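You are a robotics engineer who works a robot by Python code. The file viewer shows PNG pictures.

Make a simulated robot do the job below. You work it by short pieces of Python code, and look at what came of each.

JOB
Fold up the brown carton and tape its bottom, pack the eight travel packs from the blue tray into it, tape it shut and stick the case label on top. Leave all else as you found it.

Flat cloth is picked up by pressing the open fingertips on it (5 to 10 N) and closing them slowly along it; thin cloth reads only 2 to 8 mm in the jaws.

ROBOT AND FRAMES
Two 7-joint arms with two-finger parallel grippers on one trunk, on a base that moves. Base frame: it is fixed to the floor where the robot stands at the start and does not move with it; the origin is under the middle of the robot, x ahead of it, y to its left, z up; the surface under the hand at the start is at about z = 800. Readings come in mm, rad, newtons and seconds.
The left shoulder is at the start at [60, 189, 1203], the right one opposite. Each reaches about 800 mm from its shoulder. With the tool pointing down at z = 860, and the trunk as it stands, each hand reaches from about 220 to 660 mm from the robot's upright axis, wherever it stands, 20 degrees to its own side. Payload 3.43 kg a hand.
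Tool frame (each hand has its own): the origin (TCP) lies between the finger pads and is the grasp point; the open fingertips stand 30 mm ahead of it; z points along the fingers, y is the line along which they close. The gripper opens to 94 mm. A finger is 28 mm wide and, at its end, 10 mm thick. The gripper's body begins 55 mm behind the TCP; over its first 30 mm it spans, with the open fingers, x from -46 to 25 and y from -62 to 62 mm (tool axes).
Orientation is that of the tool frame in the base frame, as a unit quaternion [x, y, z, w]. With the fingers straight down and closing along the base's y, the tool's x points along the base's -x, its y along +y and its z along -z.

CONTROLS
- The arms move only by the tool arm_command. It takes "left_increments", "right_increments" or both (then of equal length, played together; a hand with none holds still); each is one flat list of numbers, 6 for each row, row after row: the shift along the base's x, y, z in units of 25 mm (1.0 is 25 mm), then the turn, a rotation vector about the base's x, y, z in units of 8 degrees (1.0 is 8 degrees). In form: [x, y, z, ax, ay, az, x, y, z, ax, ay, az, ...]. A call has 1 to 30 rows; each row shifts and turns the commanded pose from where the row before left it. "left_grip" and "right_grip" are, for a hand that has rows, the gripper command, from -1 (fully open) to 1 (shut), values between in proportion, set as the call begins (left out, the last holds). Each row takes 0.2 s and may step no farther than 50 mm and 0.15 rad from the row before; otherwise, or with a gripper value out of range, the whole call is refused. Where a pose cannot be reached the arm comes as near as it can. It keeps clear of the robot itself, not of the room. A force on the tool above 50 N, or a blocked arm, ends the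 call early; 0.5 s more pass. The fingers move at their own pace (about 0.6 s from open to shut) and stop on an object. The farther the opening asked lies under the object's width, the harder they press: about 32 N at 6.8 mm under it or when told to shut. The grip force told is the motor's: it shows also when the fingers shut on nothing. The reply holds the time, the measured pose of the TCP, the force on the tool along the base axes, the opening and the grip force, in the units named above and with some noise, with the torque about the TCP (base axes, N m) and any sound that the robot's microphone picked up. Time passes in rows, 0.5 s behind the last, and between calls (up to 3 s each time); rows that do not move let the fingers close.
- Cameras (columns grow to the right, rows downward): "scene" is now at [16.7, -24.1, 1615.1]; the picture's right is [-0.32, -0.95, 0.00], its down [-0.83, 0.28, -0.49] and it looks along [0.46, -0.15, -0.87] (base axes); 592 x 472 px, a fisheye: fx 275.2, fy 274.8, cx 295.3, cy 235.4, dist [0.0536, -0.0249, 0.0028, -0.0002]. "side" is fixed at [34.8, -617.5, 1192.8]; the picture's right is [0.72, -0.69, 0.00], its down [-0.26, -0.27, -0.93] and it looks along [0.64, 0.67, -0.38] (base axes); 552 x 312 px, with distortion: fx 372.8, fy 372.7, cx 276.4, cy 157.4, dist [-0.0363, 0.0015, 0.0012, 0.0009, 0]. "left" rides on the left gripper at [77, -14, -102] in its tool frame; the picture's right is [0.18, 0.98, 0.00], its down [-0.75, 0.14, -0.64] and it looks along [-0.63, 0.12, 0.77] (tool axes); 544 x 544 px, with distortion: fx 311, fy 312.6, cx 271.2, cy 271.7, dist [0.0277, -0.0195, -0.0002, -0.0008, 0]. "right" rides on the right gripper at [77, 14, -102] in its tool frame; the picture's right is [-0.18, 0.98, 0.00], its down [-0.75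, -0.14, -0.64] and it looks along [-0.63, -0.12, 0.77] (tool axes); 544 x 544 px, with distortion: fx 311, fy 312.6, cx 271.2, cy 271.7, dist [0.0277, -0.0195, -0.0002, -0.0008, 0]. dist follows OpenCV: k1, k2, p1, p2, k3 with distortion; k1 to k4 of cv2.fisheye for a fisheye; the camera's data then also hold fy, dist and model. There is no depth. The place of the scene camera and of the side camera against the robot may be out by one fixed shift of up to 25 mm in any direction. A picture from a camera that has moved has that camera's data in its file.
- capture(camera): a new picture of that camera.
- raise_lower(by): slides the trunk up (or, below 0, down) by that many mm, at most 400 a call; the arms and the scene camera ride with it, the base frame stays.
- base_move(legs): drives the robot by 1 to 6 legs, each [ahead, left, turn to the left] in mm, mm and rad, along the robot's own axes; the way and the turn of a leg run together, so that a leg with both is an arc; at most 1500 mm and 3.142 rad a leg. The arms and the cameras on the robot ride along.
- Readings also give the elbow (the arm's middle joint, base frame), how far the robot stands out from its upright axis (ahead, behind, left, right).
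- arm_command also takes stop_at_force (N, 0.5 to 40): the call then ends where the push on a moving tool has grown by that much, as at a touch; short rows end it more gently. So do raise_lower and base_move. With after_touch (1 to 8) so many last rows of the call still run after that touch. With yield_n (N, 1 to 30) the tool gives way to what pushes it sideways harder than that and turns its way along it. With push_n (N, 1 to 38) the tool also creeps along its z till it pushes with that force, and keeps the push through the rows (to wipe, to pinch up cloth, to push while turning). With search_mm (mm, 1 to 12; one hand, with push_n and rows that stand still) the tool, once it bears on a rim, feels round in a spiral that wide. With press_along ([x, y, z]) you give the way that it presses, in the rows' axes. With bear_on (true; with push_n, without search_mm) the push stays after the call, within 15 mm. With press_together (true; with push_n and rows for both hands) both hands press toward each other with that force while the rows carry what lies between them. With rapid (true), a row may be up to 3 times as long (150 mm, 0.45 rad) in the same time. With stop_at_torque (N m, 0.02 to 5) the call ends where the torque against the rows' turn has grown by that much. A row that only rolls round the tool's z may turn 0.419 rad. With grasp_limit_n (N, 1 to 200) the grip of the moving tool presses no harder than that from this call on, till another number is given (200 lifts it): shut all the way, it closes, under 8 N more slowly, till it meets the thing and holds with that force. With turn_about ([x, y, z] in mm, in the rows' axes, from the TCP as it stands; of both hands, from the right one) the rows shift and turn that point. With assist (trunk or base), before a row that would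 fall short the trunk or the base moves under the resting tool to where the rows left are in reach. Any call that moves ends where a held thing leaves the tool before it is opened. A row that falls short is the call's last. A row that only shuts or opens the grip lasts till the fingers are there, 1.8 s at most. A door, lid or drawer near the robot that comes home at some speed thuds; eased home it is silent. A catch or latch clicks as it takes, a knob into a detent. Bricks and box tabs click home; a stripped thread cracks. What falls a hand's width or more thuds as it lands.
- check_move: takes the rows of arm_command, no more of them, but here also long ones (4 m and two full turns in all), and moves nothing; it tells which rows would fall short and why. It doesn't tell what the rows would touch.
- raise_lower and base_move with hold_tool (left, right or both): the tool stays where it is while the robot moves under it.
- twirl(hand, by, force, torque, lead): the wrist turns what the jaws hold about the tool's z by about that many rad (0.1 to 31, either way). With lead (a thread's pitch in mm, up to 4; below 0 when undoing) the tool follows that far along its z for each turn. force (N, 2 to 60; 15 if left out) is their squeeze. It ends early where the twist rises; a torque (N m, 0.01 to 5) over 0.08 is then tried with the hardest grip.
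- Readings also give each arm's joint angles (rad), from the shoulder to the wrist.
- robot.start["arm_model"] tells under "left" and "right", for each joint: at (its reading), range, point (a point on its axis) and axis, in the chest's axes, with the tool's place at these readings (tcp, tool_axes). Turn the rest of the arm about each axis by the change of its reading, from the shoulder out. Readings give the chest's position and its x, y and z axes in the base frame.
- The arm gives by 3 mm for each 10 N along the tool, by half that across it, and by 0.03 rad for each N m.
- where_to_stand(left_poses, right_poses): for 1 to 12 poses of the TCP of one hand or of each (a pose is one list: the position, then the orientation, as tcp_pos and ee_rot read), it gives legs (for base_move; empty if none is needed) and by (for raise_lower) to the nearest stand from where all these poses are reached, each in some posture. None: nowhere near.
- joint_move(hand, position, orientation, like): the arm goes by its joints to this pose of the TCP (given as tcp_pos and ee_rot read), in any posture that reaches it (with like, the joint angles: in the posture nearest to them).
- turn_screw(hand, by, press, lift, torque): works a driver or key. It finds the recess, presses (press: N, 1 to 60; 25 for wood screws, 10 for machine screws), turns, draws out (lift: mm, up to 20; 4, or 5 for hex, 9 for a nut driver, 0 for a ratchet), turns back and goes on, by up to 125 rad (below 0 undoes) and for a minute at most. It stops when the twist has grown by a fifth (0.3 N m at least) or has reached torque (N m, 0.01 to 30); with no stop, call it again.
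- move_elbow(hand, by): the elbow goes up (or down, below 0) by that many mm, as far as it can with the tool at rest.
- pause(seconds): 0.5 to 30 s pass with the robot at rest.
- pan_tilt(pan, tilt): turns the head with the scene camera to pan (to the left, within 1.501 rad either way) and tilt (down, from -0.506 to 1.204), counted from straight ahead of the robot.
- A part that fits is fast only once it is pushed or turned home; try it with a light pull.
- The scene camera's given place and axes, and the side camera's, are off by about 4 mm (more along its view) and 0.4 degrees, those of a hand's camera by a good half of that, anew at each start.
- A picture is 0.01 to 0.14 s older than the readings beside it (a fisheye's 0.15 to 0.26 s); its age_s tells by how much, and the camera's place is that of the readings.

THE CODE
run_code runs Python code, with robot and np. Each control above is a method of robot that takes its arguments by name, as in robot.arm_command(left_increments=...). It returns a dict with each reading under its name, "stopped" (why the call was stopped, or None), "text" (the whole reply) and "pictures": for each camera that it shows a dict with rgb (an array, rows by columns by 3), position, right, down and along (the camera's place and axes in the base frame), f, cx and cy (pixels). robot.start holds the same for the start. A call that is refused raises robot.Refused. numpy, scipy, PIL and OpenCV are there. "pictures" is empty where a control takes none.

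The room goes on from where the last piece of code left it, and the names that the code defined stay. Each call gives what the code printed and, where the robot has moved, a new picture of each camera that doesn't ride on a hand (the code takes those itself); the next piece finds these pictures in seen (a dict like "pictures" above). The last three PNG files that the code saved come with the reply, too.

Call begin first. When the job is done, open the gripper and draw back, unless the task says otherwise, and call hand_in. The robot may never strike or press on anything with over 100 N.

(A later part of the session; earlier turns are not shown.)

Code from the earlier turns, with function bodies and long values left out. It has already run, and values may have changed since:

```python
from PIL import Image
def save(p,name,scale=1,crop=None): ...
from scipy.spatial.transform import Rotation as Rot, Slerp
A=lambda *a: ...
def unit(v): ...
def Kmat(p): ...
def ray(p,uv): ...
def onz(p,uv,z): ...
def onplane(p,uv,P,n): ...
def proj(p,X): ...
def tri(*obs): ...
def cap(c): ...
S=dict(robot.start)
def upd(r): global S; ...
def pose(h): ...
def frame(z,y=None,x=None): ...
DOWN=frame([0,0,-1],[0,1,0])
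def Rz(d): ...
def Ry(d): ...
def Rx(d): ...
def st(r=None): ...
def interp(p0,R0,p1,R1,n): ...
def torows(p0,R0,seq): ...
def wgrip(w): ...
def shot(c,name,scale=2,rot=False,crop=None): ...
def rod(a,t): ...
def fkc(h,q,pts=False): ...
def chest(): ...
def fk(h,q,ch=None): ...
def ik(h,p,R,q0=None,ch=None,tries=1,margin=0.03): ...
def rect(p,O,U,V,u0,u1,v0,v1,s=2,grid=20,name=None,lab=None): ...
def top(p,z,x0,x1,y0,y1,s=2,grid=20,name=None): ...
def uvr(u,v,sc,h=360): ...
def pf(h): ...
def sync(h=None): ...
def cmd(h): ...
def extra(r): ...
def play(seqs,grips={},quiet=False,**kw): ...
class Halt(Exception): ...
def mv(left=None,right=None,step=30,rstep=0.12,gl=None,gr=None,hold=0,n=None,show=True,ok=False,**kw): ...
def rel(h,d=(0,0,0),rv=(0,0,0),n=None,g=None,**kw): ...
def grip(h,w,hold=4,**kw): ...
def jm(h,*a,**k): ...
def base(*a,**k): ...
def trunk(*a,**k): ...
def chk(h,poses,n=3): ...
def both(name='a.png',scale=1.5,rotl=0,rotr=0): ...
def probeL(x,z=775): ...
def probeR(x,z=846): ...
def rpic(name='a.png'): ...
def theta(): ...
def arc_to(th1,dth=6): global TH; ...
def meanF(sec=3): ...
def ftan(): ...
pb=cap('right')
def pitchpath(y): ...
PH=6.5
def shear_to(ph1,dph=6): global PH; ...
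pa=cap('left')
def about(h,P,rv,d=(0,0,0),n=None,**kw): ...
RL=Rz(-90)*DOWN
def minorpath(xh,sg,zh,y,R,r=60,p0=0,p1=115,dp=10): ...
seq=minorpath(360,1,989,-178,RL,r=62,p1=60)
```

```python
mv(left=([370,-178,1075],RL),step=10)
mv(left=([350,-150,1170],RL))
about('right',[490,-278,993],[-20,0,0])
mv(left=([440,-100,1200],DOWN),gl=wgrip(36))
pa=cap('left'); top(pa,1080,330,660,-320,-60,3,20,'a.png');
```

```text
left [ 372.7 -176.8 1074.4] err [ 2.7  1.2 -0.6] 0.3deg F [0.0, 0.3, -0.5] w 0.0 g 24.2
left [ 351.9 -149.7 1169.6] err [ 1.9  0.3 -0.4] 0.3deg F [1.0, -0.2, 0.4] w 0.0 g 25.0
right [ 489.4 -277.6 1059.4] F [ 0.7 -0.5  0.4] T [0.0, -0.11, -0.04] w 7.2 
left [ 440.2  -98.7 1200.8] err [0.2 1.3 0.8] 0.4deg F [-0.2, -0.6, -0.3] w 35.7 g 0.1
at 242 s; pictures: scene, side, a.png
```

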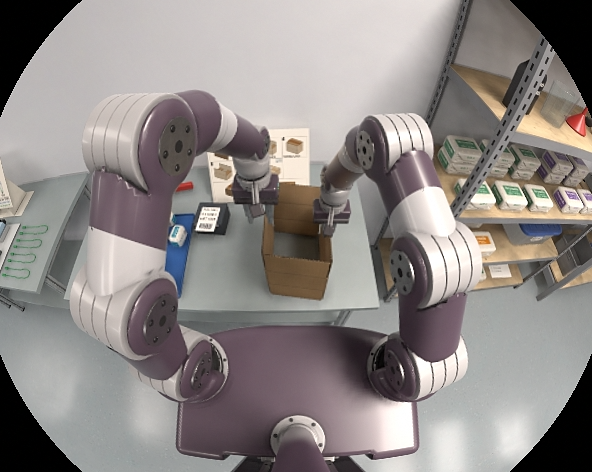

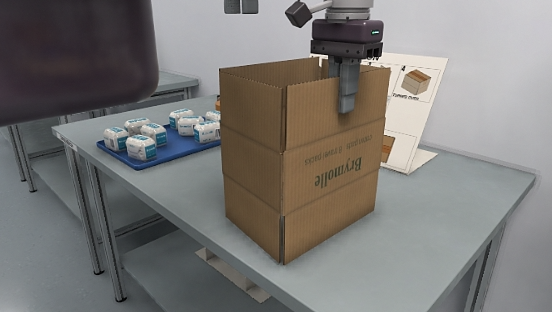

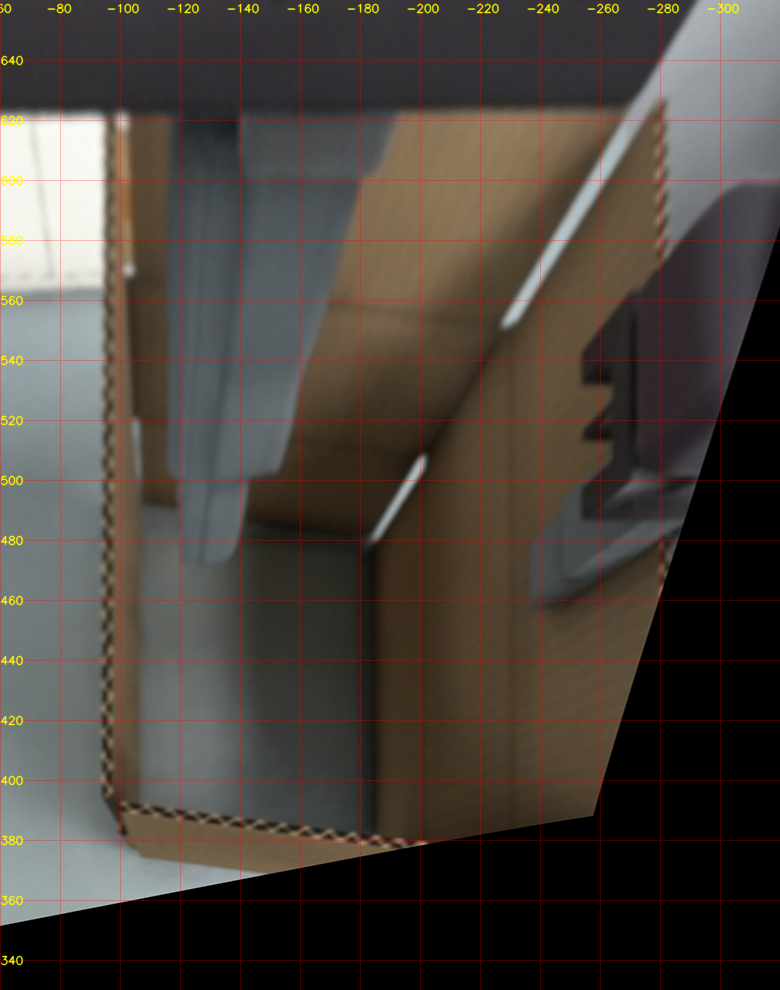

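```python
mv(left=([513,-96,1130],DOWN),gl=wgrip(36))
mv(left=([513,-96,1062],DOWN),step=15,hold=1)
rel('left',g=1,hold=5)
PH=7.5
shear_to(-27,9); upd(robot.pause(seconds=3)); shear_to(0,9)
grip('left',30,hold=5)
rel('left',(0,0,100)); mv(left=([440,60,1200],DOWN),gl=-1)
rel('right',(0,0,15),step=8)
about('right',[490,-188,0],[0,0,90],d=(-10,0,0))
r=rel('right',(0,0,-22),step=4,stop_at_force=2.5)
grip('right',36,hold=5)
rel('right',(0,0,110))
mv(right=([430,-230,1215],DOWN),gr=-1)
pb=cap('right'); top(pb,1080,350,640,-360,-20,3,20,'a.png');
```

```text
left [ 514.2  -93.8 1128.6] err [ 1.2  2.2 -1.4] 0.5deg F [-0.1, -0.7, 0.4] w 35.7 g 0.0
left [ 513.7  -93.8 1061.5] err [ 0.7  2.2 -0.5] 0.4deg F [0.3, 0.3, -0.7] w 35.7 g 0.1
left [ 513.7  -94.1 1061.8] err [ 0.7  1.9 -0.2] 0.3deg F [0.5, -1.9, 0.3] w 6.7 g 31.5
ph -1.5 [ 486.6  -93.5 1062.1] [0.3, -0.6, -0.2] [-0.1, -0.08, -0.03]
ph -10.5 [ 456.8  -95.9 1062.3] [-0.1, -1.2, 0.6] [-0.02, -0.16, 0.06]
ph -19.5 [ 429.9 -101.9 1062.1] [2.4, -3.4, -0.1] [-0.13, -0.07, 0.09]
ph -27.0 [ 409.2 -112.4 1061.7] [0.8, -1.1, 0.1] [-0.07, -0.24, 0.08]
ph -18.0 [ 433.8 -102.8 1060.9] [-0.1, -1.1, 1.2] [0.01, -0.07, 0.0]
ph -9.0 [ 463.6  -98.2 1062.1] [-0.4, -0.6, 1.0] [0.03, -0.03, 0.03]
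ph 0.0 [ 491.   -94.5 1060.5] [0.9, 0.9, -0.8] [0.02, 0.09, 0.0]
left [ 491.3  -94.4 1060.5] err [ 1.1  2.3 -1.5] 0.3deg F [-0.3, -1.0, 0.2] w 30.1 g 0.1
left [ 490.7  -94.5 1161.8] err [ 0.5  2.2 -0.2] 0.1deg F [-0.2, -0.6, -0.3] w 30.1 g 0.0
left [ 441.4   62.4 1199.3] err [ 1.4  2.4 -0.7] 0.3deg F [0.5, 0.2, -0.1] w 93.9 g 0.1
right [ 487.6 -277.8 1073.2] err [-2.8  0.7 -2.6] 0.3deg F [-0.5, -0.6, -1.4] w 7.2 g 31.8
right [ 570.4 -185.9 1074.2] F [-0.6 -0.3 -1.2] T [-0.01, -0.1, -0.03] w 7.2 
  > stopped in row 6 (right hand): the force on the tool changed by as much as was asked; the commanded pose now lies on the row's line, as far along as the tool got
right [ 570.4 -185.7 1058.2] err [-0.1  1.9  4.4] 0.3deg F [0.4, 0.1, 0.5] w 7.2 g 31.9
right [ 568.9 -186.8 1058.9] err [-1.5 -1.1  0.7] 0.7deg F [-0.9, -0.6, 0.7] w 36.0 g 0.0
  > right hand out of reach, approached as far as the arm can: row 4 (row 4: joint 6 at its end (1 is at the shoulder); short by 28.0 mm and 0.0 rad)
right [ 565.6 -187.4 1141.5] err [ -4.8  -1.7 -26.7] 0.6deg F [0.4, -0.2, 0.5] w 36.0 g 0.1
Traceback (most recent call last):
  File "code42", line 13, in <module>
    rel('right',(0,0,110))
    ~~~^^^^^^^^^^^^^^^^^^^
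  File "code14", line 55, in rel
    return mv(**k,n=n,**kw)
  File "code14", line 50, in mv
    if r['bad'] and not ok and 'stop_at_force' not in kw: raise Halt('move ended early')
                                                          ^^^^^^^^^^^^^^^^^^^^^^^^^^^^^^
Halt: move ended early
at 272 s; pictures: scene, side
```

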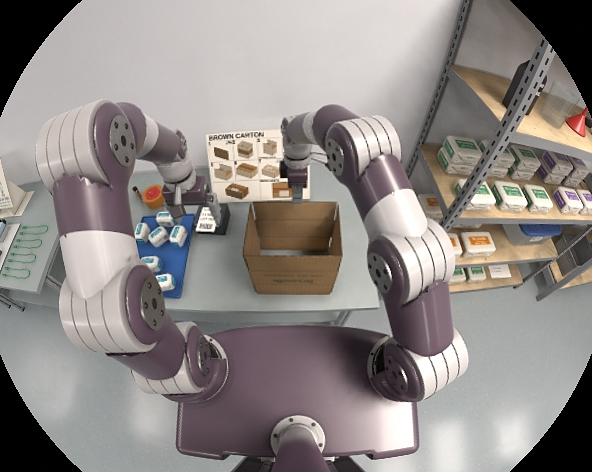

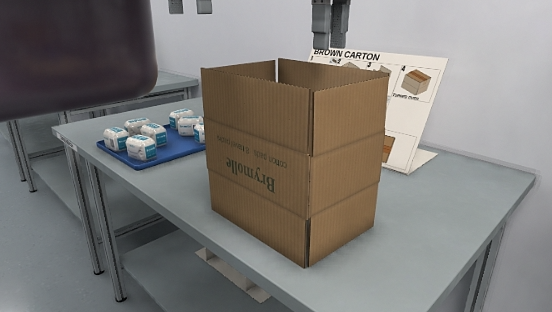

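```python
mv(right=([430,-200,1215],DOWN),gr=-1)
pb=cap('right'); sc=cap('scene')
i1=top(pb,1080,360,610,-350,-30,2.5,20); i2=top(sc,1080,360,610,-350,-30,2.5,20)
Image.fromarray(np.hstack([i1,i2])).save('a.png')
```

```text
right [ 430.9 -200.  1215.1] err [0.9 0.  0.1] 0.3deg F [-0.1, -0.1, -0.1] w 93.9 g 0.0
at 275 s; pictures: scene, side, a.png
```

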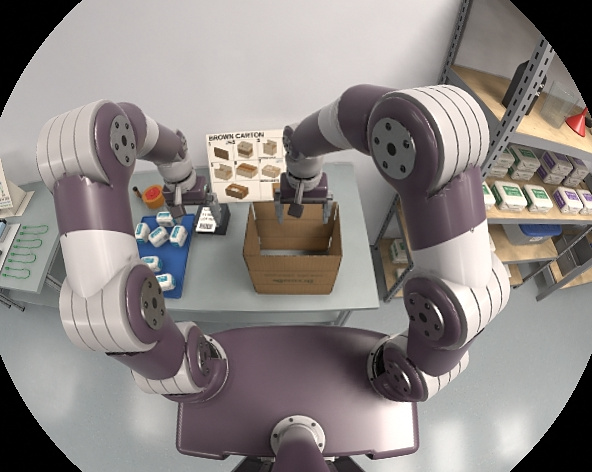

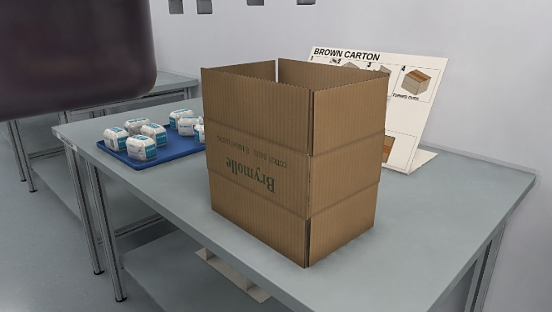

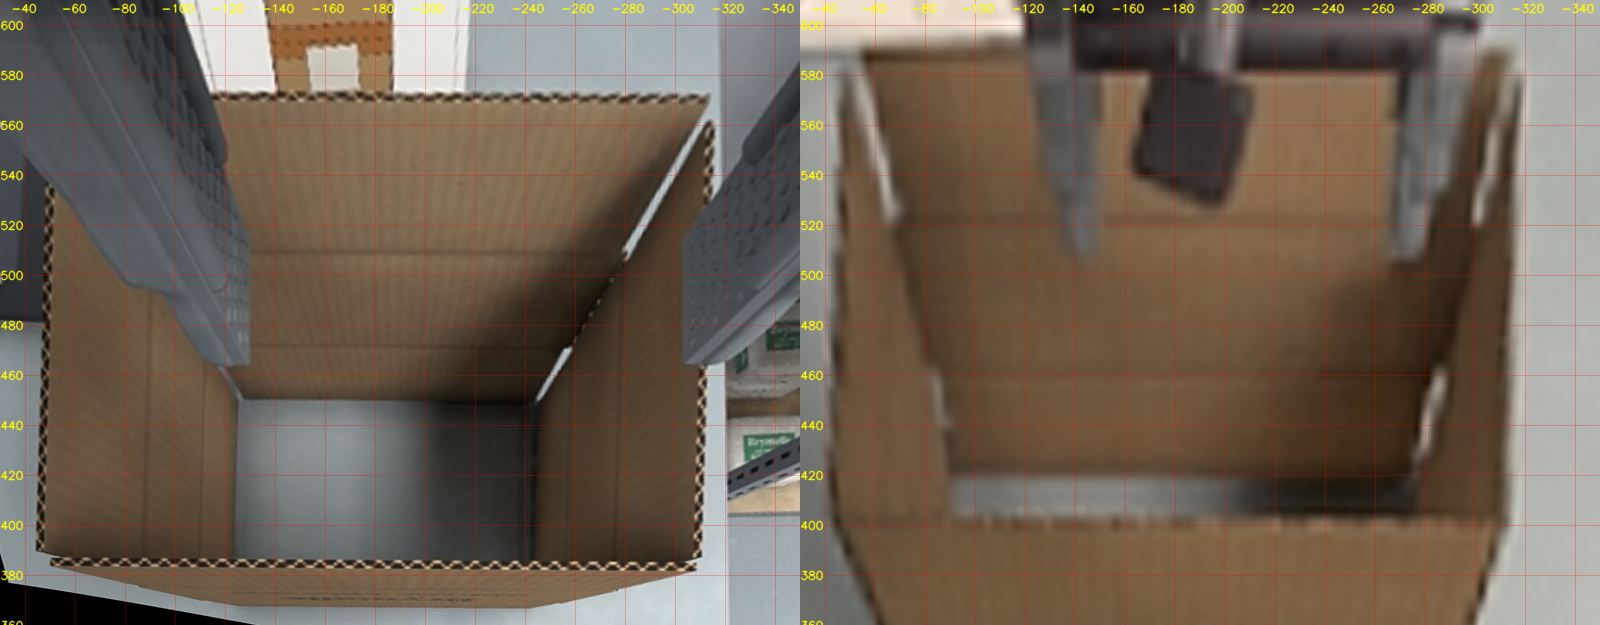

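```python
RL=Rz(-90)*DOWN; RR=Rz(90)*DOWN
def minor2(xc,yh,sg,zh,R,p0,p1,dp=8,r=62):
    seq=[]
    for ph in list(np.arange(p0,p1,dp))+[p1]:
        a=np.radians(ph); k=np.clip((ph-75)/30,0,1); off=-14+28*k; rr=r+8*0-(22)*k
        z=zh+2*np.sin(a)+(r*np.cos(a) if ph<=90 else rr*np.cos(a))
        seq.append((A(xc,yh+sg*(rr*np.sin(a)-2*np.cos(a)+off),z+30),R))
    return seq
mv(left=([477.5,-20,1150],RL),right=([477.5,-340,1150],RR))
mv(left=([477.5,-24,1081],RL),right=([477.5,-336,1081],RR),step=20)
sl=minor2(477.5,-48,-1,989,RL,0,60); sr=minor2(477.5,-312,1,989,RR,0,60)
play({'left':sl+[sl[-1]]*3,'right':sr+[sr[-1]]*3}); st()
```

```text
left [ 478.6  -17.  1149.7] err [ 1.1  3.  -0.3] 0.3deg F [0.3, 0.0, -0.3] w 93.9 g 0.0
right [ 476.9 -341.8 1148.3] err [-0.6 -1.8 -1.7] 0.2deg F [1.0, 0.2, 0.1] w 93.9 g 0.2
left [ 478.7  -21.6 1080.5] err [ 1.2  2.4 -0.5] 0.4deg F [0.4, 0.2, 0.3] w 93.9 g 0.1
right [ 478.  -336.9 1078.6] err [ 0.5 -0.9 -2.4] 0.0deg F [0.5, -0.2, -0.1] w 93.9 g 0.1
left [ 479.4  -84.  1052.1] z [-0.0, 0.01, -1.0] y [1.0, -0.0, -0.0] F [-1.0, 3.2, 3.0] T [0.11, -0.01, 0.0] w 93.9 g 0.2
right [ 479.  -276.3 1052.7] z [0.0, -0.0, -1.0] y [-1.0, 0.0, -0.0] F [1.1, -3.5, 2.0] T [-0.1, 0.0, 0.0] w 93.9 g 0.1
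t 282.1 stopped None
at 282 s; pictures: scene, side
```

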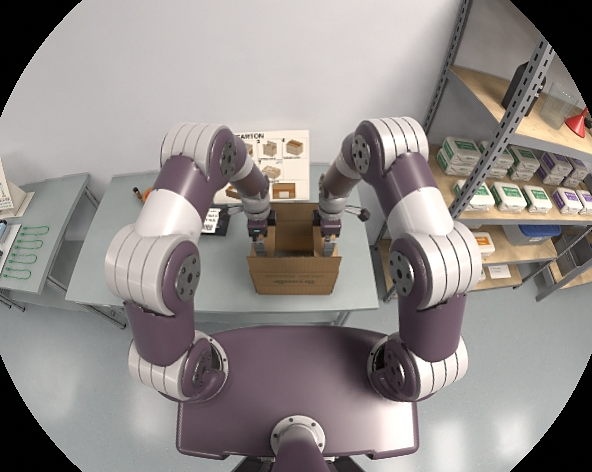

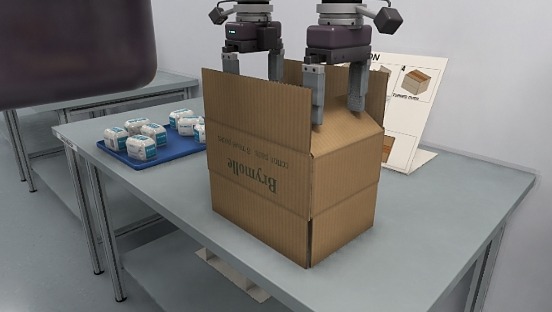

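```python
sl=minor2(477.5,-48,-1,989,RL,66,118); sr=minor2(477.5,-312,1,989,RR,66,118)
play({'left':sl+[sl[-1]]*4,'right':sr+[sr[-1]]*4}); st()
print(meanF(4))
mv(left=([477.5,-85,1075],RL),right=([477.5,-275,1075],RR),step=12)
pa,pb=both('a.png',1.2); s=cap('side')
```

```text
left [ 479.7  -95.8 1003.3] z [0.0, 0.01, -1.0] y [1.0, -0.0, -0.0] F [-0.5, 1.6, 7.6] T [0.11, 0.08, 0.05] w 93.9 g 0.1
right [ 478.7 -263.1 1004.9] z [0.0, -0.0, -1.0] y [-1.0, 0.0, -0.0] F [1.5, -0.2, 5.9] T [-0.14, 0.05, 0.02] w 93.9 g 0.0
t 284.6 stopped None
(array([-0.2,  1.2,  5.3]), array([ 1.2, -1.3,  5.1]))
left [ 478.9  -83.4 1075.8] err [1.4 1.6 0.8] 0.3deg F [0.7, 0.5, -0.9] w 93.9 g 0.0
right [ 479.  -275.5 1073.2] err [ 1.5 -0.5 -1.8] 0.1deg F [0.1, 0.7, -0.4] w 93.9 g 0.0
at 291 s; pictures: scene, side, a.png
```

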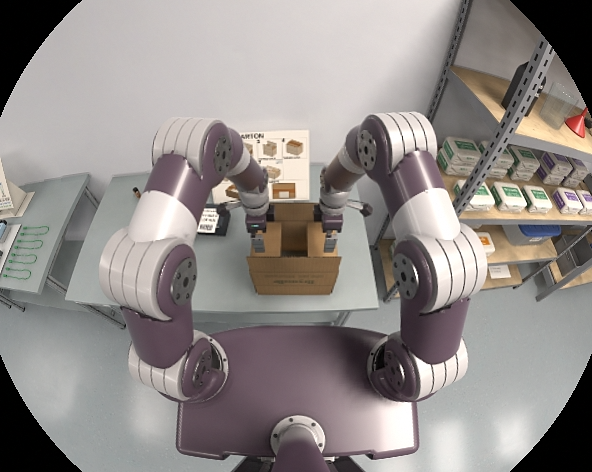

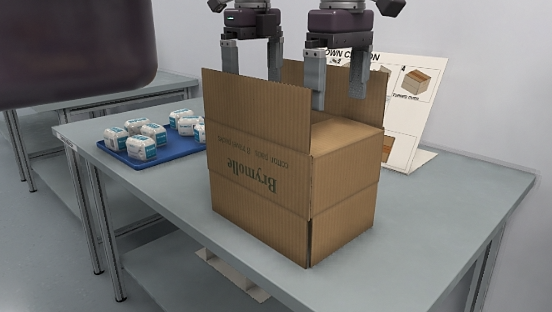

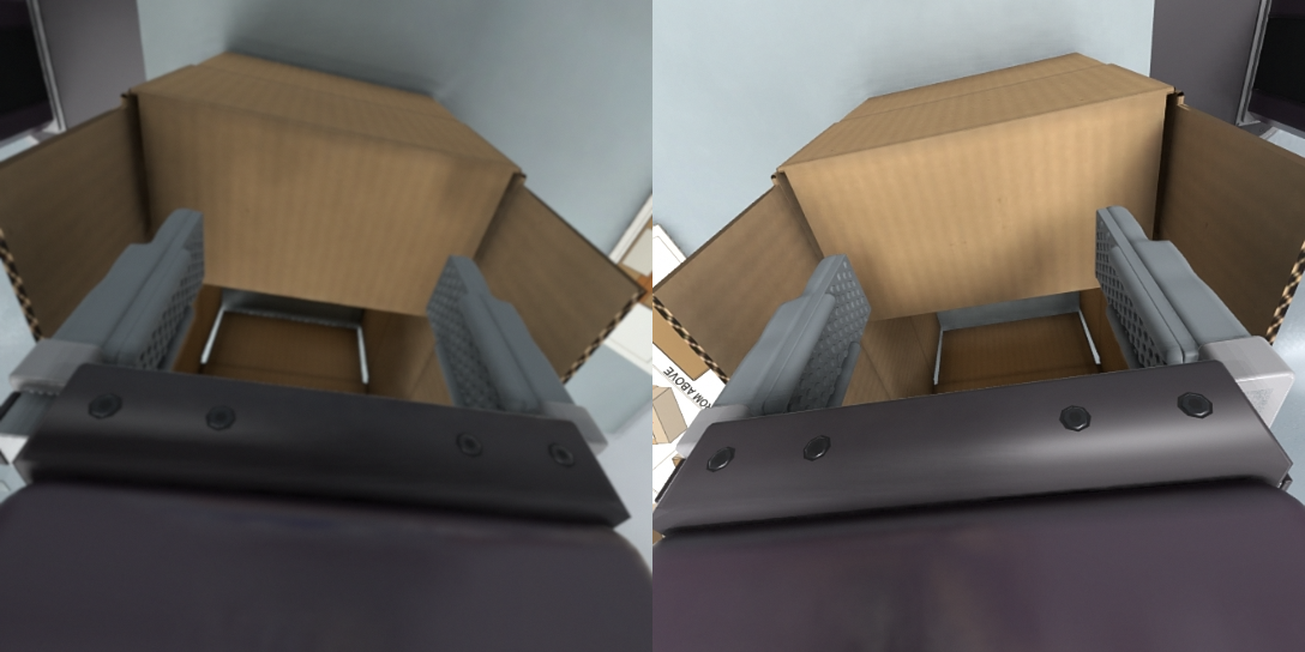

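```python
def flapangle(p,uv,P,axis,r):
    """point on the ray at distance r from the hinge line (first hit)"""
    o=A(p['position']); d=ray(p,uv); axis=unit(axis); out=[]
    ts=np.arange(50,700,.2); X=o+ts[:,None]*d; v=X-A(P); v-=np.outer(v@axis,axis); e=np.linalg.norm(v,axis=1)-r
    for i in np.where(np.diff(np.sign(e))!=0)[0]: out.append((X[i],round(float(np.degrees(np.arcsin(v[i,2]/r))),1)))
    return out
print(onplane(pb,((980-653)/1.2,124/1.2),[0,-313,0],A(0,1,0)))
print(flapangle(pb,((985-653)/1.2,303/1.2),[0,-311,990],[1,0,0],88))
print(onplane(pa,((330)/1.2,130/1.2),[0,-47,0],A(0,1,0)))
print(flapangle(pa,((320)/1.2,300/1.2),[0,-49,990],[1,0,0],88))
```

```text
[ 471.1 -313.   977. ]
[(array([ 475.9, -278.1, 1071.6]), 68.1), (array([ 484.7, -223.3,  996.2]), 4.1)]
[475.3 -47.  985.7]
[(array([ 477.4,  -81.3, 1071.9]), 68.6), (array([ 486.4, -136.8,  993.9]), 2.5)]
at 291 s; pictures: none, as the robot has not moved
```

```python
mv(left=([477,-70,1140],RL),right=([477,-280,1140],RR))
mv(left=([430,120,1170],DOWN))
mv(right=([385,-180,1140],Rz(-0.5)*RR),gr=wgrip(36))
mv(right=([385,-180,1060],None),step=15,hold=1)
rel('right',g=1,hold=5)
rel('right',(0,0,15),step=8)
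about('right',[477.5,-180,0],[0,0,-89.5],d=(3,-10,0))
r=rel('right',(0,0,-22),step=4,stop_at_force=2.5)
grip('right',36,hold=5)
rel('right',(0,0,85))
mv(right=([430,-205,1215],DOWN),gr=-1)
pb=cap('right'); 
i1=top(pb,1082,330,640,-310,-70,2.5,20); i2=top(pb,991,330,640,-310,-70,2.5,20)
Image.fromarray(np.hstack([i1,i2])).save('a.png')
```

```text
left [ 479.6  -69.7 1139. ] err [ 2.6  0.3 -1. ] 0.3deg F [0.1, -0.7, 0.0] w 93.9 g 0.0
right [ 477.7 -282.8 1139.4] err [ 0.7 -2.8 -0.6] 0.0deg F [-0.7, 1.0, 0.4] w 93.9 g 0.0
left [ 430.7  122.7 1167.8] err [ 0.7  2.7 -2.2] 0.2deg F [0.5, 0.3, 0.1] w 93.9 g 0.1
right [ 387.7 -179.1 1139.1] err [ 2.7  0.9 -0.9] 0.2deg F [0.4, 0.3, -0.7] w 36.2 g 0.1
right [ 384.2 -181.9 1060.2] err [-0.8 -1.9  0.2] 0.2deg F [-0.1, 0.5, -0.3] w 36.2 g 0.1
right [ 384.2 -181.8 1060.5] err [-0.8 -1.8  0.5] 0.2deg F [-0.7, 0.4, 0.4] w 6.7 g 32.1
right [ 385.1 -181.9 1075.3] err [ 0.1 -1.9  0.3] 0.4deg F [-0.8, -0.1, -1.9] w 6.7 g 31.7
right [ 479.5  -98.1 1074.5] F [-0.3 -1.2 -1.1] T [0.09, -0.02, -0.02] w 6.7 
  > stopped in row 6 (right hand): the force on the tool changed by as much as was asked; the commanded pose now lies on the row's line, as far along as the tool got
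right [ 482.3  -98.5 1058. ] err [ 2.6 -1.   5. ] 0.3deg F [-0.2, 0.8, 1.1] w 6.7 g 32.8
right [ 481.2  -97.8 1060.1] err [-1.1  0.7  2.1] 0.0deg F [0.3, 0.0, 0.1] w 35.7 g 0.1
right [ 477.7 -100.  1144.5] err [-4.6 -1.5  1.5] 0.2deg F [0.1, 1.1, 0.5] w 35.7 g 0.0
right [ 426.7 -206.  1217.7] err [-3.3 -1.   2.7] 0.2deg F [-0.6, -0.7, 0.2] w 94.0 g 0.1
at 314 s; pictures: scene, side, a.png
```

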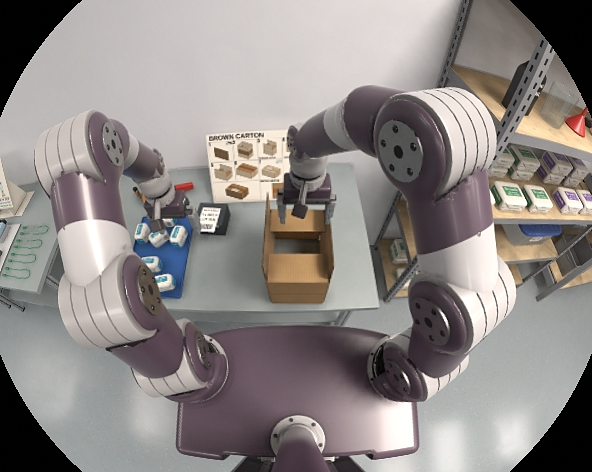

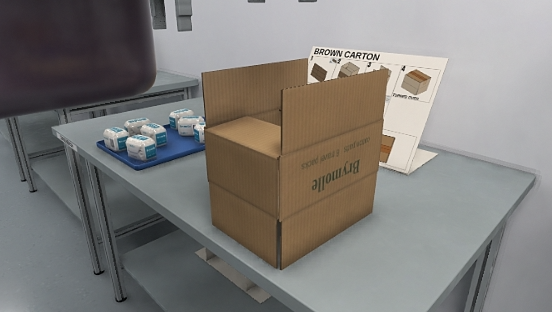

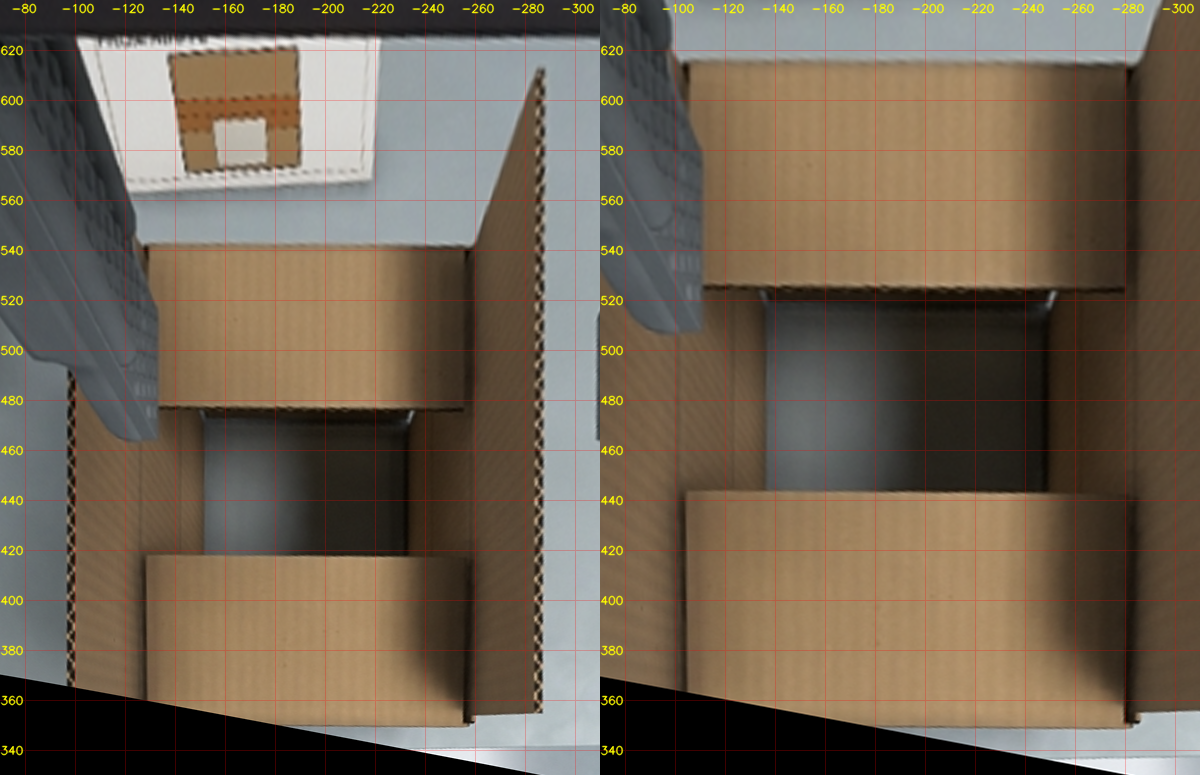

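```python
RLt=Rx(-25)*RL; RRt=Rx(25)*RR
print(RLt.as_matrix()[:,2],RRt.as_matrix()[:,2])
def flappose(xc,yh,sg,zh,R,ph,r=58):
    a=np.radians(ph); u=A(0,sg*np.sin(a),np.cos(a)); n=A(0,-sg*np.cos(a),np.sin(a)); M=R.as_matrix()
    tip=A(xc,yh,zh)+u*r+n*(2+14*abs(M[:,0]@n))
    return (tip-30*M[:,2],R)
def majors(xc,yl,yr,zh,phs,r=58,hold=3):
    sl=[flappose(xc,yl,-1,zh,RLt,p,r) for p in phs]; sr=[flappose(xc,yr,1,zh,RRt,p,r) for p in phs]
    rr=play({'left':sl+[sl[-1]]*hold,'right':sr+[sr[-1]]*hold}); print(phs[-1],end=' '); pf('left'); pf('right'); return rr
pl0=flappose(482,-101,-1,993,RLt,-12)[0]; pr0=flappose(482,-283,1,993,RRt,-12)[0]; print(pl0,pr0)
mv(left=(pl0+A(0,5,75),RLt),right=(pr0+A(0,-5,75),RRt))
mv(left=(pl0,RLt),right=(pr0,RRt),step=20)
majors(482,-101,-283,993,list(range(-4,77,8)))
for ph in(82,86,90):
    majors(482,-101,-283,993,[ph])
```

```text
[ 0.  -0.4 -0.9] [ 0.   0.4 -0.9]
[ 482.   -61.  1073.7] [ 482.  -323.  1073.7]
left [ 480.7  -53.4 1146.8] err [-1.3  2.6 -1.9] 0.2deg F [0.0, 0.1, 0.0] w 93.9 g 0.0
right [ 478.7 -327.7 1150.9] err [-3.3  0.3  2.2] 0.4deg F [0.4, 0.0, 0.2] w 94.0 g 0.0
left [ 481.3  -59.3 1070.4] err [-0.7  1.7 -3.3] 0.2deg F [0.0, 0.8, 0.5] w 93.9 g 0.1
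right [ 479.7 -322.7 1073.6] err [-2.3  0.3 -0.1] 0.4deg F [-0.2, 0.2, -0.4] w 94.0 g 0.2
76 left [ 483.8 -141.7 1039.1] F [0.  5.  6.3] T [0.22, 0.04, -0.11] w 93.9 
right [ 478.9 -241.  1043.1] F [ 0.5 -5.5  6.1] T [-0.2, 0.01, 0.0] w 93.9 
82 left [ 483.8 -143.5 1035.6] F [1.8 2.8 7.7] T [0.1, 0.11, -0.08] w 93.9 
right [ 479.4 -240.2 1039.2] F [-1.6 -1.5  7.2] T [-0.08, -0.03, -0.04] w 93.9 
86 left [ 484.2 -143.6 1032.3] F [0.  0.7 7. ] T [0.08, 0.08, -0.06] w 93.9 
right [ 479.3 -238.9 1036.4] F [-1.1 -1.2  5.7] T [-0.06, -0.04, -0.05] w 93.9 
90 left [ 483.5 -143.8 1030.2] F [0.4 2.6 6.6] T [0.09, 0.1, -0.09] w 93.9 
right [ 480.2 -239.7 1031.9] F [-2.  -1.4  5.6] T [-0.04, -0.06, -0.03] w 93.9
at 325 s; pictures: scene, side
```

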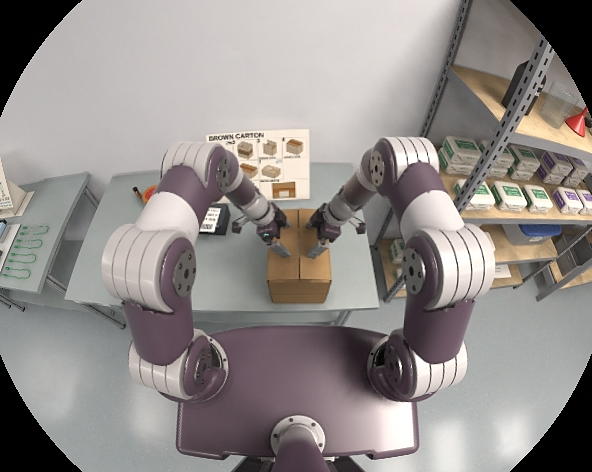

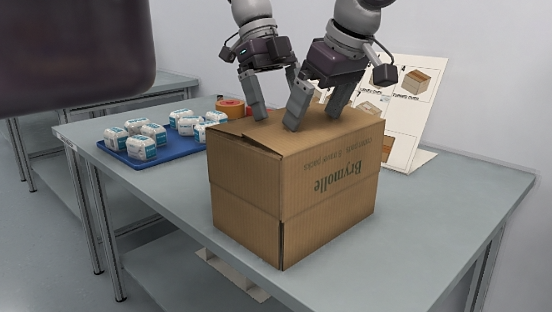

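```python
for ph in np.arange(92,112,2):
    majors(482,-101,-283,993,[ph])
    if max(S['left_contact_force'][2],S['right_contact_force'][2])>13: break
s=cap('side'); save(s,'a.png',4,(190,70,400,200))
```

```text
92 left [ 482.7 -145.1 1026.5] F [0.2 3.9 6.6] T [0.12, 0.12, -0.09] w 93.9 
right [ 478.8 -238.5 1030. ] F [-2.8 -2.3  6.3] T [-0.07, -0.06, -0.06] w 93.9 
94 left [ 484.2 -145.  1026.1] F [-0.1  4.7  9.4] T [0.19, 0.16, -0.08] w 93.9 
right [ 479.2 -239.3 1028. ] F [-1.1 -3.   5. ] T [-0.13, -0.06, -0.1] w 93.8 
96 left [ 484.2 -144.9 1026. ] F [-1.2  4.3 11.9] T [0.16, 0.16, -0.08] w 93.9 
right [ 479.  -238.  1026.1] F [-0.5 -2.4  6. ] T [-0.13, -0.06, -0.05] w 93.8 
98 left [ 484.2 -144.8 1025.9] F [-1.2  4.4 16.6] T [0.11, 0.22, -0.06] w 93.9 
right [ 479.  -237.9 1025.6] F [-0.9 -2.9  8. ] T [-0.14, -0.01, -0.04] w 93.8
at 328 s; pictures: scene, side, a.png
```

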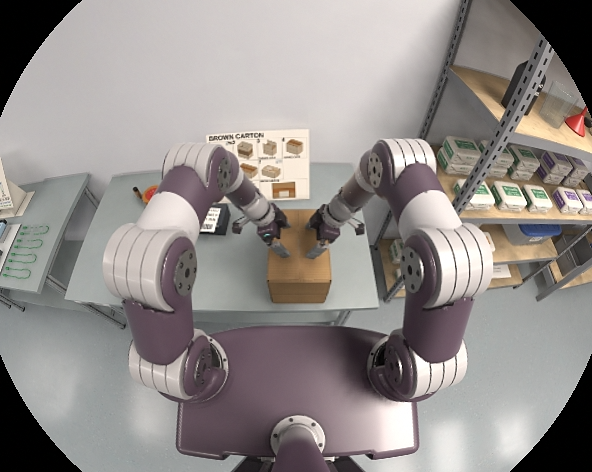

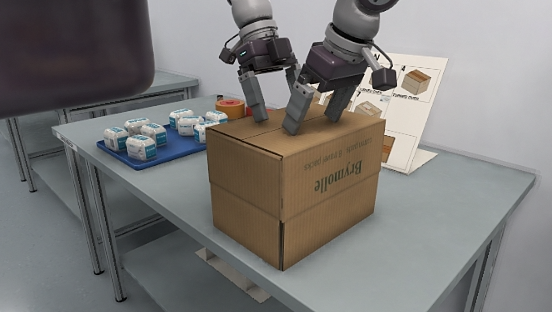

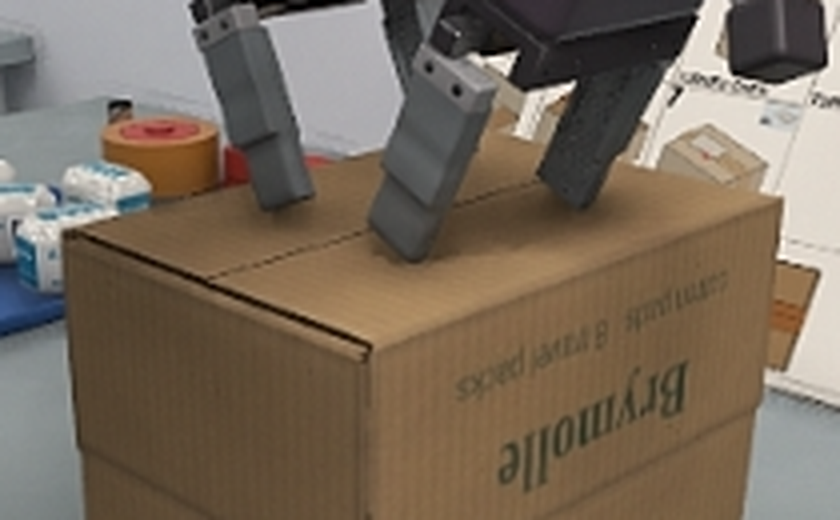

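```python
mv(left=(cmd('left')[0]+A(0,1,2),None),right=(cmd('right')[0],None),n=1,hold=2)
print(meanF(30)); print(meanF(30))
majors(482,-101,-283,993,[90,84,76,68,60,52])
mv(left=(cmd('left')[0]+A(0,40,60),None),right=(cmd('right')[0]+A(0,-40,60),None))
s=cap('side'); save(s,'a.png',4,(190,70,400,200))
pa,pb=both('b.png',1.2)
```

```text
left [ 484.2 -144.6 1026. ] err [2.2 1.5 2.4] 0.1deg F [0.9, 2.4, 10.4] w 93.9 g 0.0
right [ 479.1 -237.7 1025.6] err [-2.9 -0.8  4. ] 0.2deg F [-2.7, -1.8, 8.2] w 93.8 g 0.0
(array([ 1.1,  1.4, 11.5]), array([-1.9, -2.3,  7.8]))
(array([ 0.7,  1.5, 11.6]), array([-1.5, -1.3,  8. ]))
52 left [ 485.5 -130.3 1059.6] F [-0.6 -0.4 -0.8] T [0.02, -0.06, 0.02] w 93.9 
right [ 477.6 -253.5 1061.3] F [-0.7 -0.2 -0.3] T [0.0, -0.01, -0.02] w 93.9 
left [ 482.7  -88.2 1116.9] err [ 0.7  2.7 -3.1] 0.4deg F [0.4, -0.3, 0.2] w 93.9 g 0.1
right [ 481.7 -293.1 1122.5] err [-0.3  0.   2.5] 0.4deg F [0.7, 0.4, 0.0] w 93.9 g 0.0
at 392 s; pictures: scene, side, a.png, b.png
```

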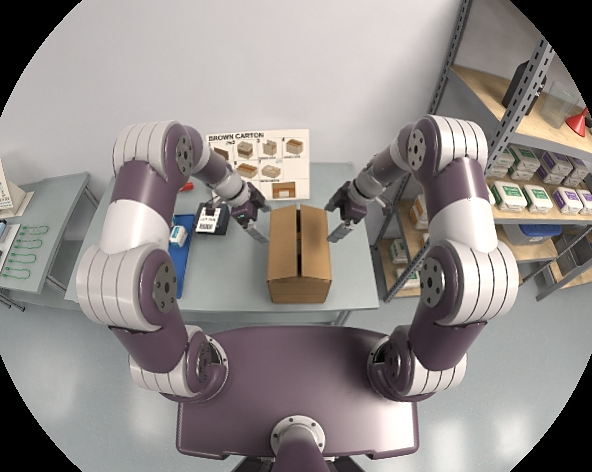

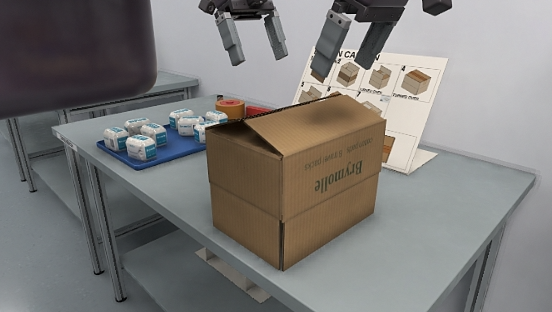

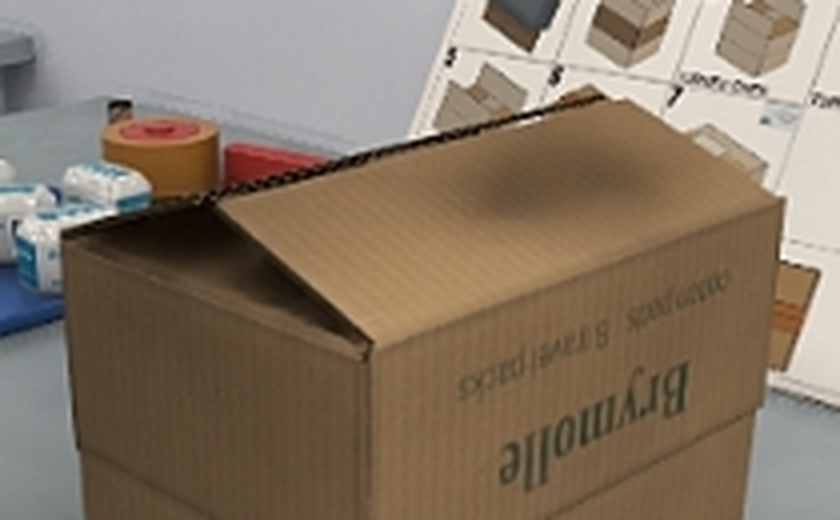

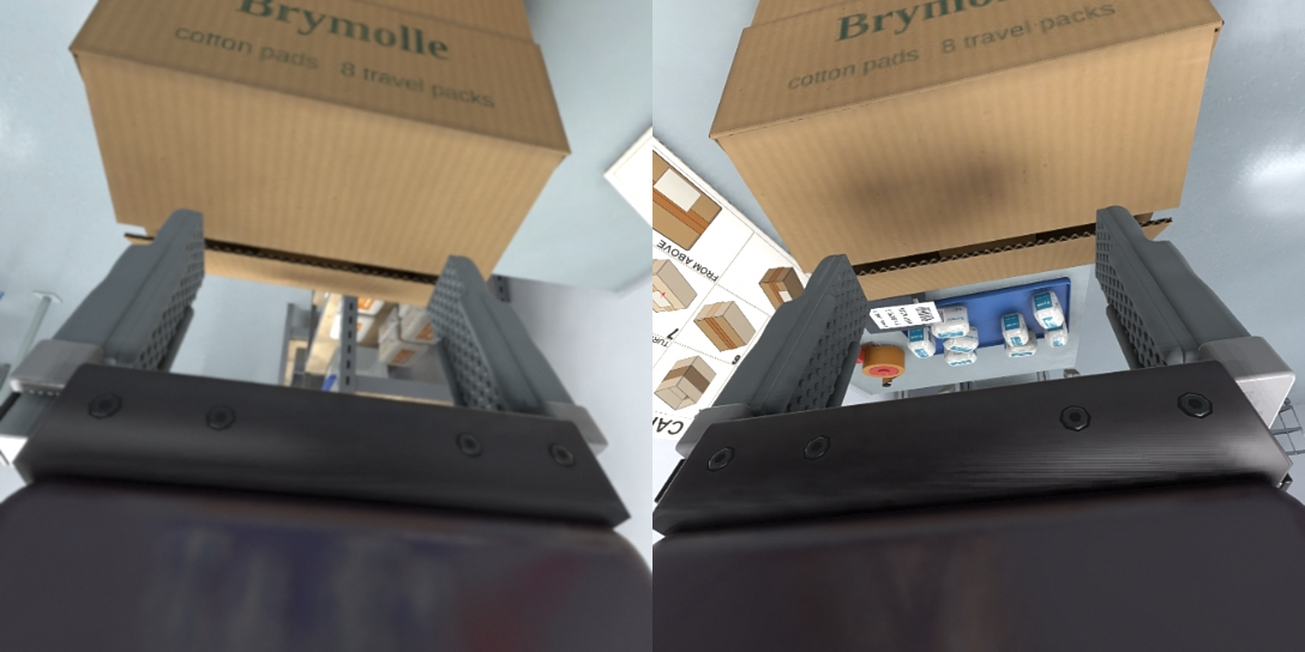

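```python
def chs(bx,by,hd,z): return (A(bx,by,z),Rz(hd).as_matrix())
for bx in(140,165):
  for z in(1200,1260,1320):
    e,q=ik('right',[872,400,835],Rz(12.7)*RR,q0=[1.57,1.2,0.3,0.7,0,0.8,-1.4],ch=chs(bx,340,90,z)); print(bx,z,round(e,1),np.round(q,2).tolist())
def gunR(al,sgn):
    a=np.radians(al); u=A(np.cos(a),0,-np.sin(a)); return frame([0,1,0],x=sgn*u),u
for bx,by,z in[(60,-190,1250),(60,-100,1250)]:
 for sgn in(1,-1):
  print('base',bx,by,z,'sgn',sgn); q=None
  for al,rp in[(125,(625,945)),(125,(625,993)),(80,(622,1001)),(40,(614,1004)),(40,(350,1004)),(0,(339,993)),(-30,(339,945))]:
    R,u=gunR(al,sgn); p=A(rp[0],-192,rp[1])-185*u
    if q is None: e,q=ik('right',p,R,ch=chs(bx,by,0,z),tries=10)[0]
    else: e,q=ik('right',p,R,q0=q,ch=chs(bx,by,0,z))
    print('  ',al,p,round(e,1),np.round(q,2).tolist())
```

```text
140 1200 0.0 [1.57, 1.38, 0.26, 0.62, -0.0, 0.88, -1.79]
140 1260 0.0 [1.57, 1.69, 0.08, 0.45, -0.0, 0.92, -1.79]
140 1320 12.6 [1.57, 2.05, -0.21, 0.34, -0.0, 0.92, -1.79]
165 1200 0.0 [1.57, 1.23, 0.39, 0.77, -0.0, 0.76, -1.79]
165 1260 0.0 [1.57, 1.46, 0.3, 0.62, -0.0, 0.76, -1.79]
165 1320 0.0 [1.57, 1.85, 0.04, 0.41, -0.0, 0.85, -1.79]
base 60 -190 1250 sgn 1
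   125 [ 731.1 -192.  1096.5] 26.6 [0.03, 1.82, -0.21, 0.34, -1.57, -1.5, 1.81]
   125 [ 731.1 -192.  1144.5] 19.7 [0.03, 1.74, -0.21, 0.34, -1.57, -1.53, 1.88]
   80 [ 589.9 -192.  1183.2] 73.9 [0.02, 1.99, -0.42, 0.06, -1.55, -1.85, 1.34]
   40 [ 472.3 -192.  1122.9] 147.9 [-0.03, 2.2, -0.42, 0.06, -1.52, -1.98, 0.44]
   40 [ 208.3 -192.  1122.9] 330.9 [-0.48, 2.68, -0.42, 0.06, -1.18, -1.98, -0.1]
   0 [ 154. -192.  993.] 0.0 [0.47, 1.32, 0.94, 1.91, -1.82, -1.17, -2.55]
   -30 [ 178.8 -192.   852.5] 0.0 [0.29, 1.74, 0.78, 1.37, -1.79, -1.38, -2.82]
base 60 -190 1250 sgn -1
   125 [ 731.1 -192.  1096.5] 26.5 [0.03, 1.82, -0.21, 0.34, -1.57, -1.5, -1.33]
   125 [ 731.1 -192.  1144.5] 19.6 [0.03, 1.74, -0.21, 0.34, -1.57, -1.53, -1.26]
   80 [ 589.9 -192.  1183.2] 73.9 [0.02, 1.99, -0.42, 0.06, -1.55, -1.85, -1.81]
   40 [ 472.3 -192.  1122.9] 147.9 [-0.03, 2.2, -0.42, 0.06, -1.52, -1.98, -2.71]
   40 [ 208.3 -192.  1122.9] 334.7 [-0.44, 2.64, -0.42, 0.06, -1.23, -1.98, -2.97]
   0 [ 154. -192.  993.] 353.9 [-0.42, 2.68, -0.42, 0.06, -1.58, -1.98, -2.97]
   -30 [ 178.8 -192.   852.5] 380.5 [-0.41, 2.68, -0.42, 0.06, -1.96, -1.76, -2.97]
base 60 -100 1250 sgn 1
   125 [ 731.1 -192.  1096.5] 32.9 [0.18, 1.81, -0.21, 0.34, -1.62, -1.62, 1.81]
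   125 [ 731.1 -192.  1144.5] 26.1 [0.18, 1.74, -0.21, 0.34, -1.61, -1.65, 1.88]
   80 [ 589.9 -192.  1183.2] 0.0 [0.22, 0.96, 0.19, 1.33, -1.75, -1.71, 0.48]
   40 [ 472.3 -192.  1122.9] 0.0 [0.3, 0.76, 0.52, 1.62, -1.86, -1.64, -0.64]
   40 [ 208.3 -192.  1122.9] 0.0 [0.88, 0.5, 0.93, 2.21, -2.38, -1.2, -1.2]
   0 [ 154. -192.  993.] 0.0 [1.25, 1.0, 1.1, 1.71, -2.75, -0.94, -1.81]
   -30 [ 178.8 -192.   852.5] 0.0 [1.06, 1.56, 0.94, 1.16, -2.57, -1.12, -2.36]
base 60 -100 1250 sgn -1
   125 [ 731.1 -192.  1096.5] 32.8 [0.18, 1.81, -0.21, 0.34, -1.62, -1.62, -1.33]
   125 [ 731.1 -192.  1144.5] 26.0 [0.18, 1.74, -0.21, 0.34, -1.61, -1.65, -1.26]
   80 [ 589.9 -192.  1183.2] 67.1 [0.19, 1.99, -0.42, 0.06, -1.56, -1.98, -1.8]
   40 [ 472.3 -192.  1122.9] 156.4 [0.16, 2.21, -0.42, 0.06, -1.56, -1.98, -2.71]
   40 [ 208.3 -192.  1122.9] 368.8 [-0.08, 2.68, -0.42, 0.06, -1.45, -1.98, -2.97]
   0 [ 154. -192.  993.] 383.1 [-0.07, 2.68, -0.42, 0.06, -1.81, -1.98, -2.97]
   -30 [ 178.8 -192.   852.5] 400.0 [0.02, 2.68, -0.42, 0.06, -2.03, -1.98, -2.97]
at 392 s; pictures: none, as the robot has not moved
```

```python
mv(left=([380,0,1180],DOWN),right=([400,-370,1180],DOWN))
base([-20,520,0],[0,0,np.pi/2])
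st()
```

```text
left [ 380.5    0.1 1180.1] err [0.5 0.1 0.1] 0.3deg F [0.1, 0.0, 0.1] w 93.9 g 0.1
right [ 397.  -371.1 1181.8] err [-3.  -1.1  1.8] 0.1deg F [0.3, -0.5, 0.4] w 93.9 g 0.1
base [0.9, 320.5, 1.562] chest [2.3, 321.1, 1314.0] None
left [-182.7  678.4 1178.1] z [-0.0, -0.0, -1.0] y [-1.0, 0.01, 0.0] F [0.0, -0.2, 0.5] T [0.04, -0.02, 0.03] w 93.9 g 0.1
right [ 187.6  695.3 1181.6] z [-0.0, -0.0, -1.0] y [-1.0, 0.0, 0.0] F [0.5, 0.5, 1.1] T [-0.01, 0.0, 0.01] w 93.9 g 0.1
t 402.2 stopped None
at 402 s; pictures: scene, side
```

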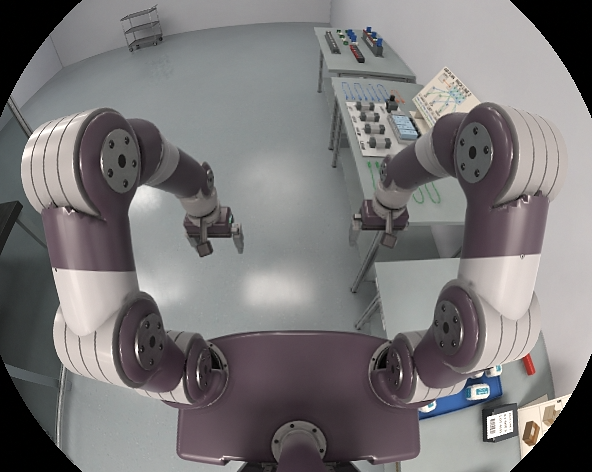

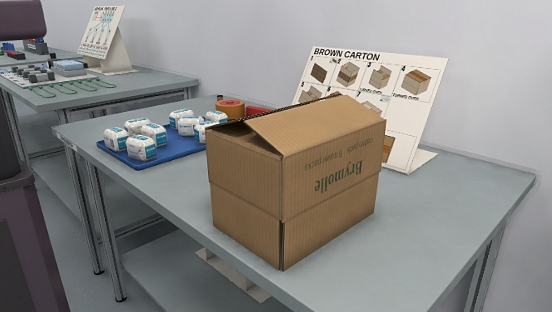

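```python
upd(robot.pan_tilt(pan=-1.35,tilt=0.95))
about('right',[191,379,0],[0,0,-88],n=14)
base([15,-150,0.008])
trunk(-70)
mv(right=([760,440,1010],Ry(-5)*DOWN))
pg1=shot('right','a.png',3,False,(0,0,544,340)); st()
```

```text
right [ 506.6  392.5 1181.5] F [ 0.1 -0.2  1.3] T [0.01, -0.01, 0.02] w 93.9 
base [151.5, 334.0, 1.568] chest [158.4, 335.5, 1314.7] None
chest [155.3, 334.9, 1244.6] None
right [ 760.9  439.1 1009. ] err [ 0.9 -0.9 -1. ] 0.3deg F [0.0, -0.3, 0.4] w 93.9 g 0.1
left [ -32.4  692.2 1109.4] z [-0.01, -0.0, -1.0] y [-1.0, 0.0, 0.01] F [0.3, 0.1, 0.9] T [0.02, -0.01, 0.0] w 93.9 g 0.0
right [ 760.9  439.1 1009. ] z [0.08, -0.0, -1.0] y [-0.0, 1.0, -0.0] F [0.0, -0.3, 0.4] T [-0.03, 0.02, 0.03] w 93.9 g 0.1
t 413.5 stopped None
at 413 s; pictures: scene, side, a.png
```

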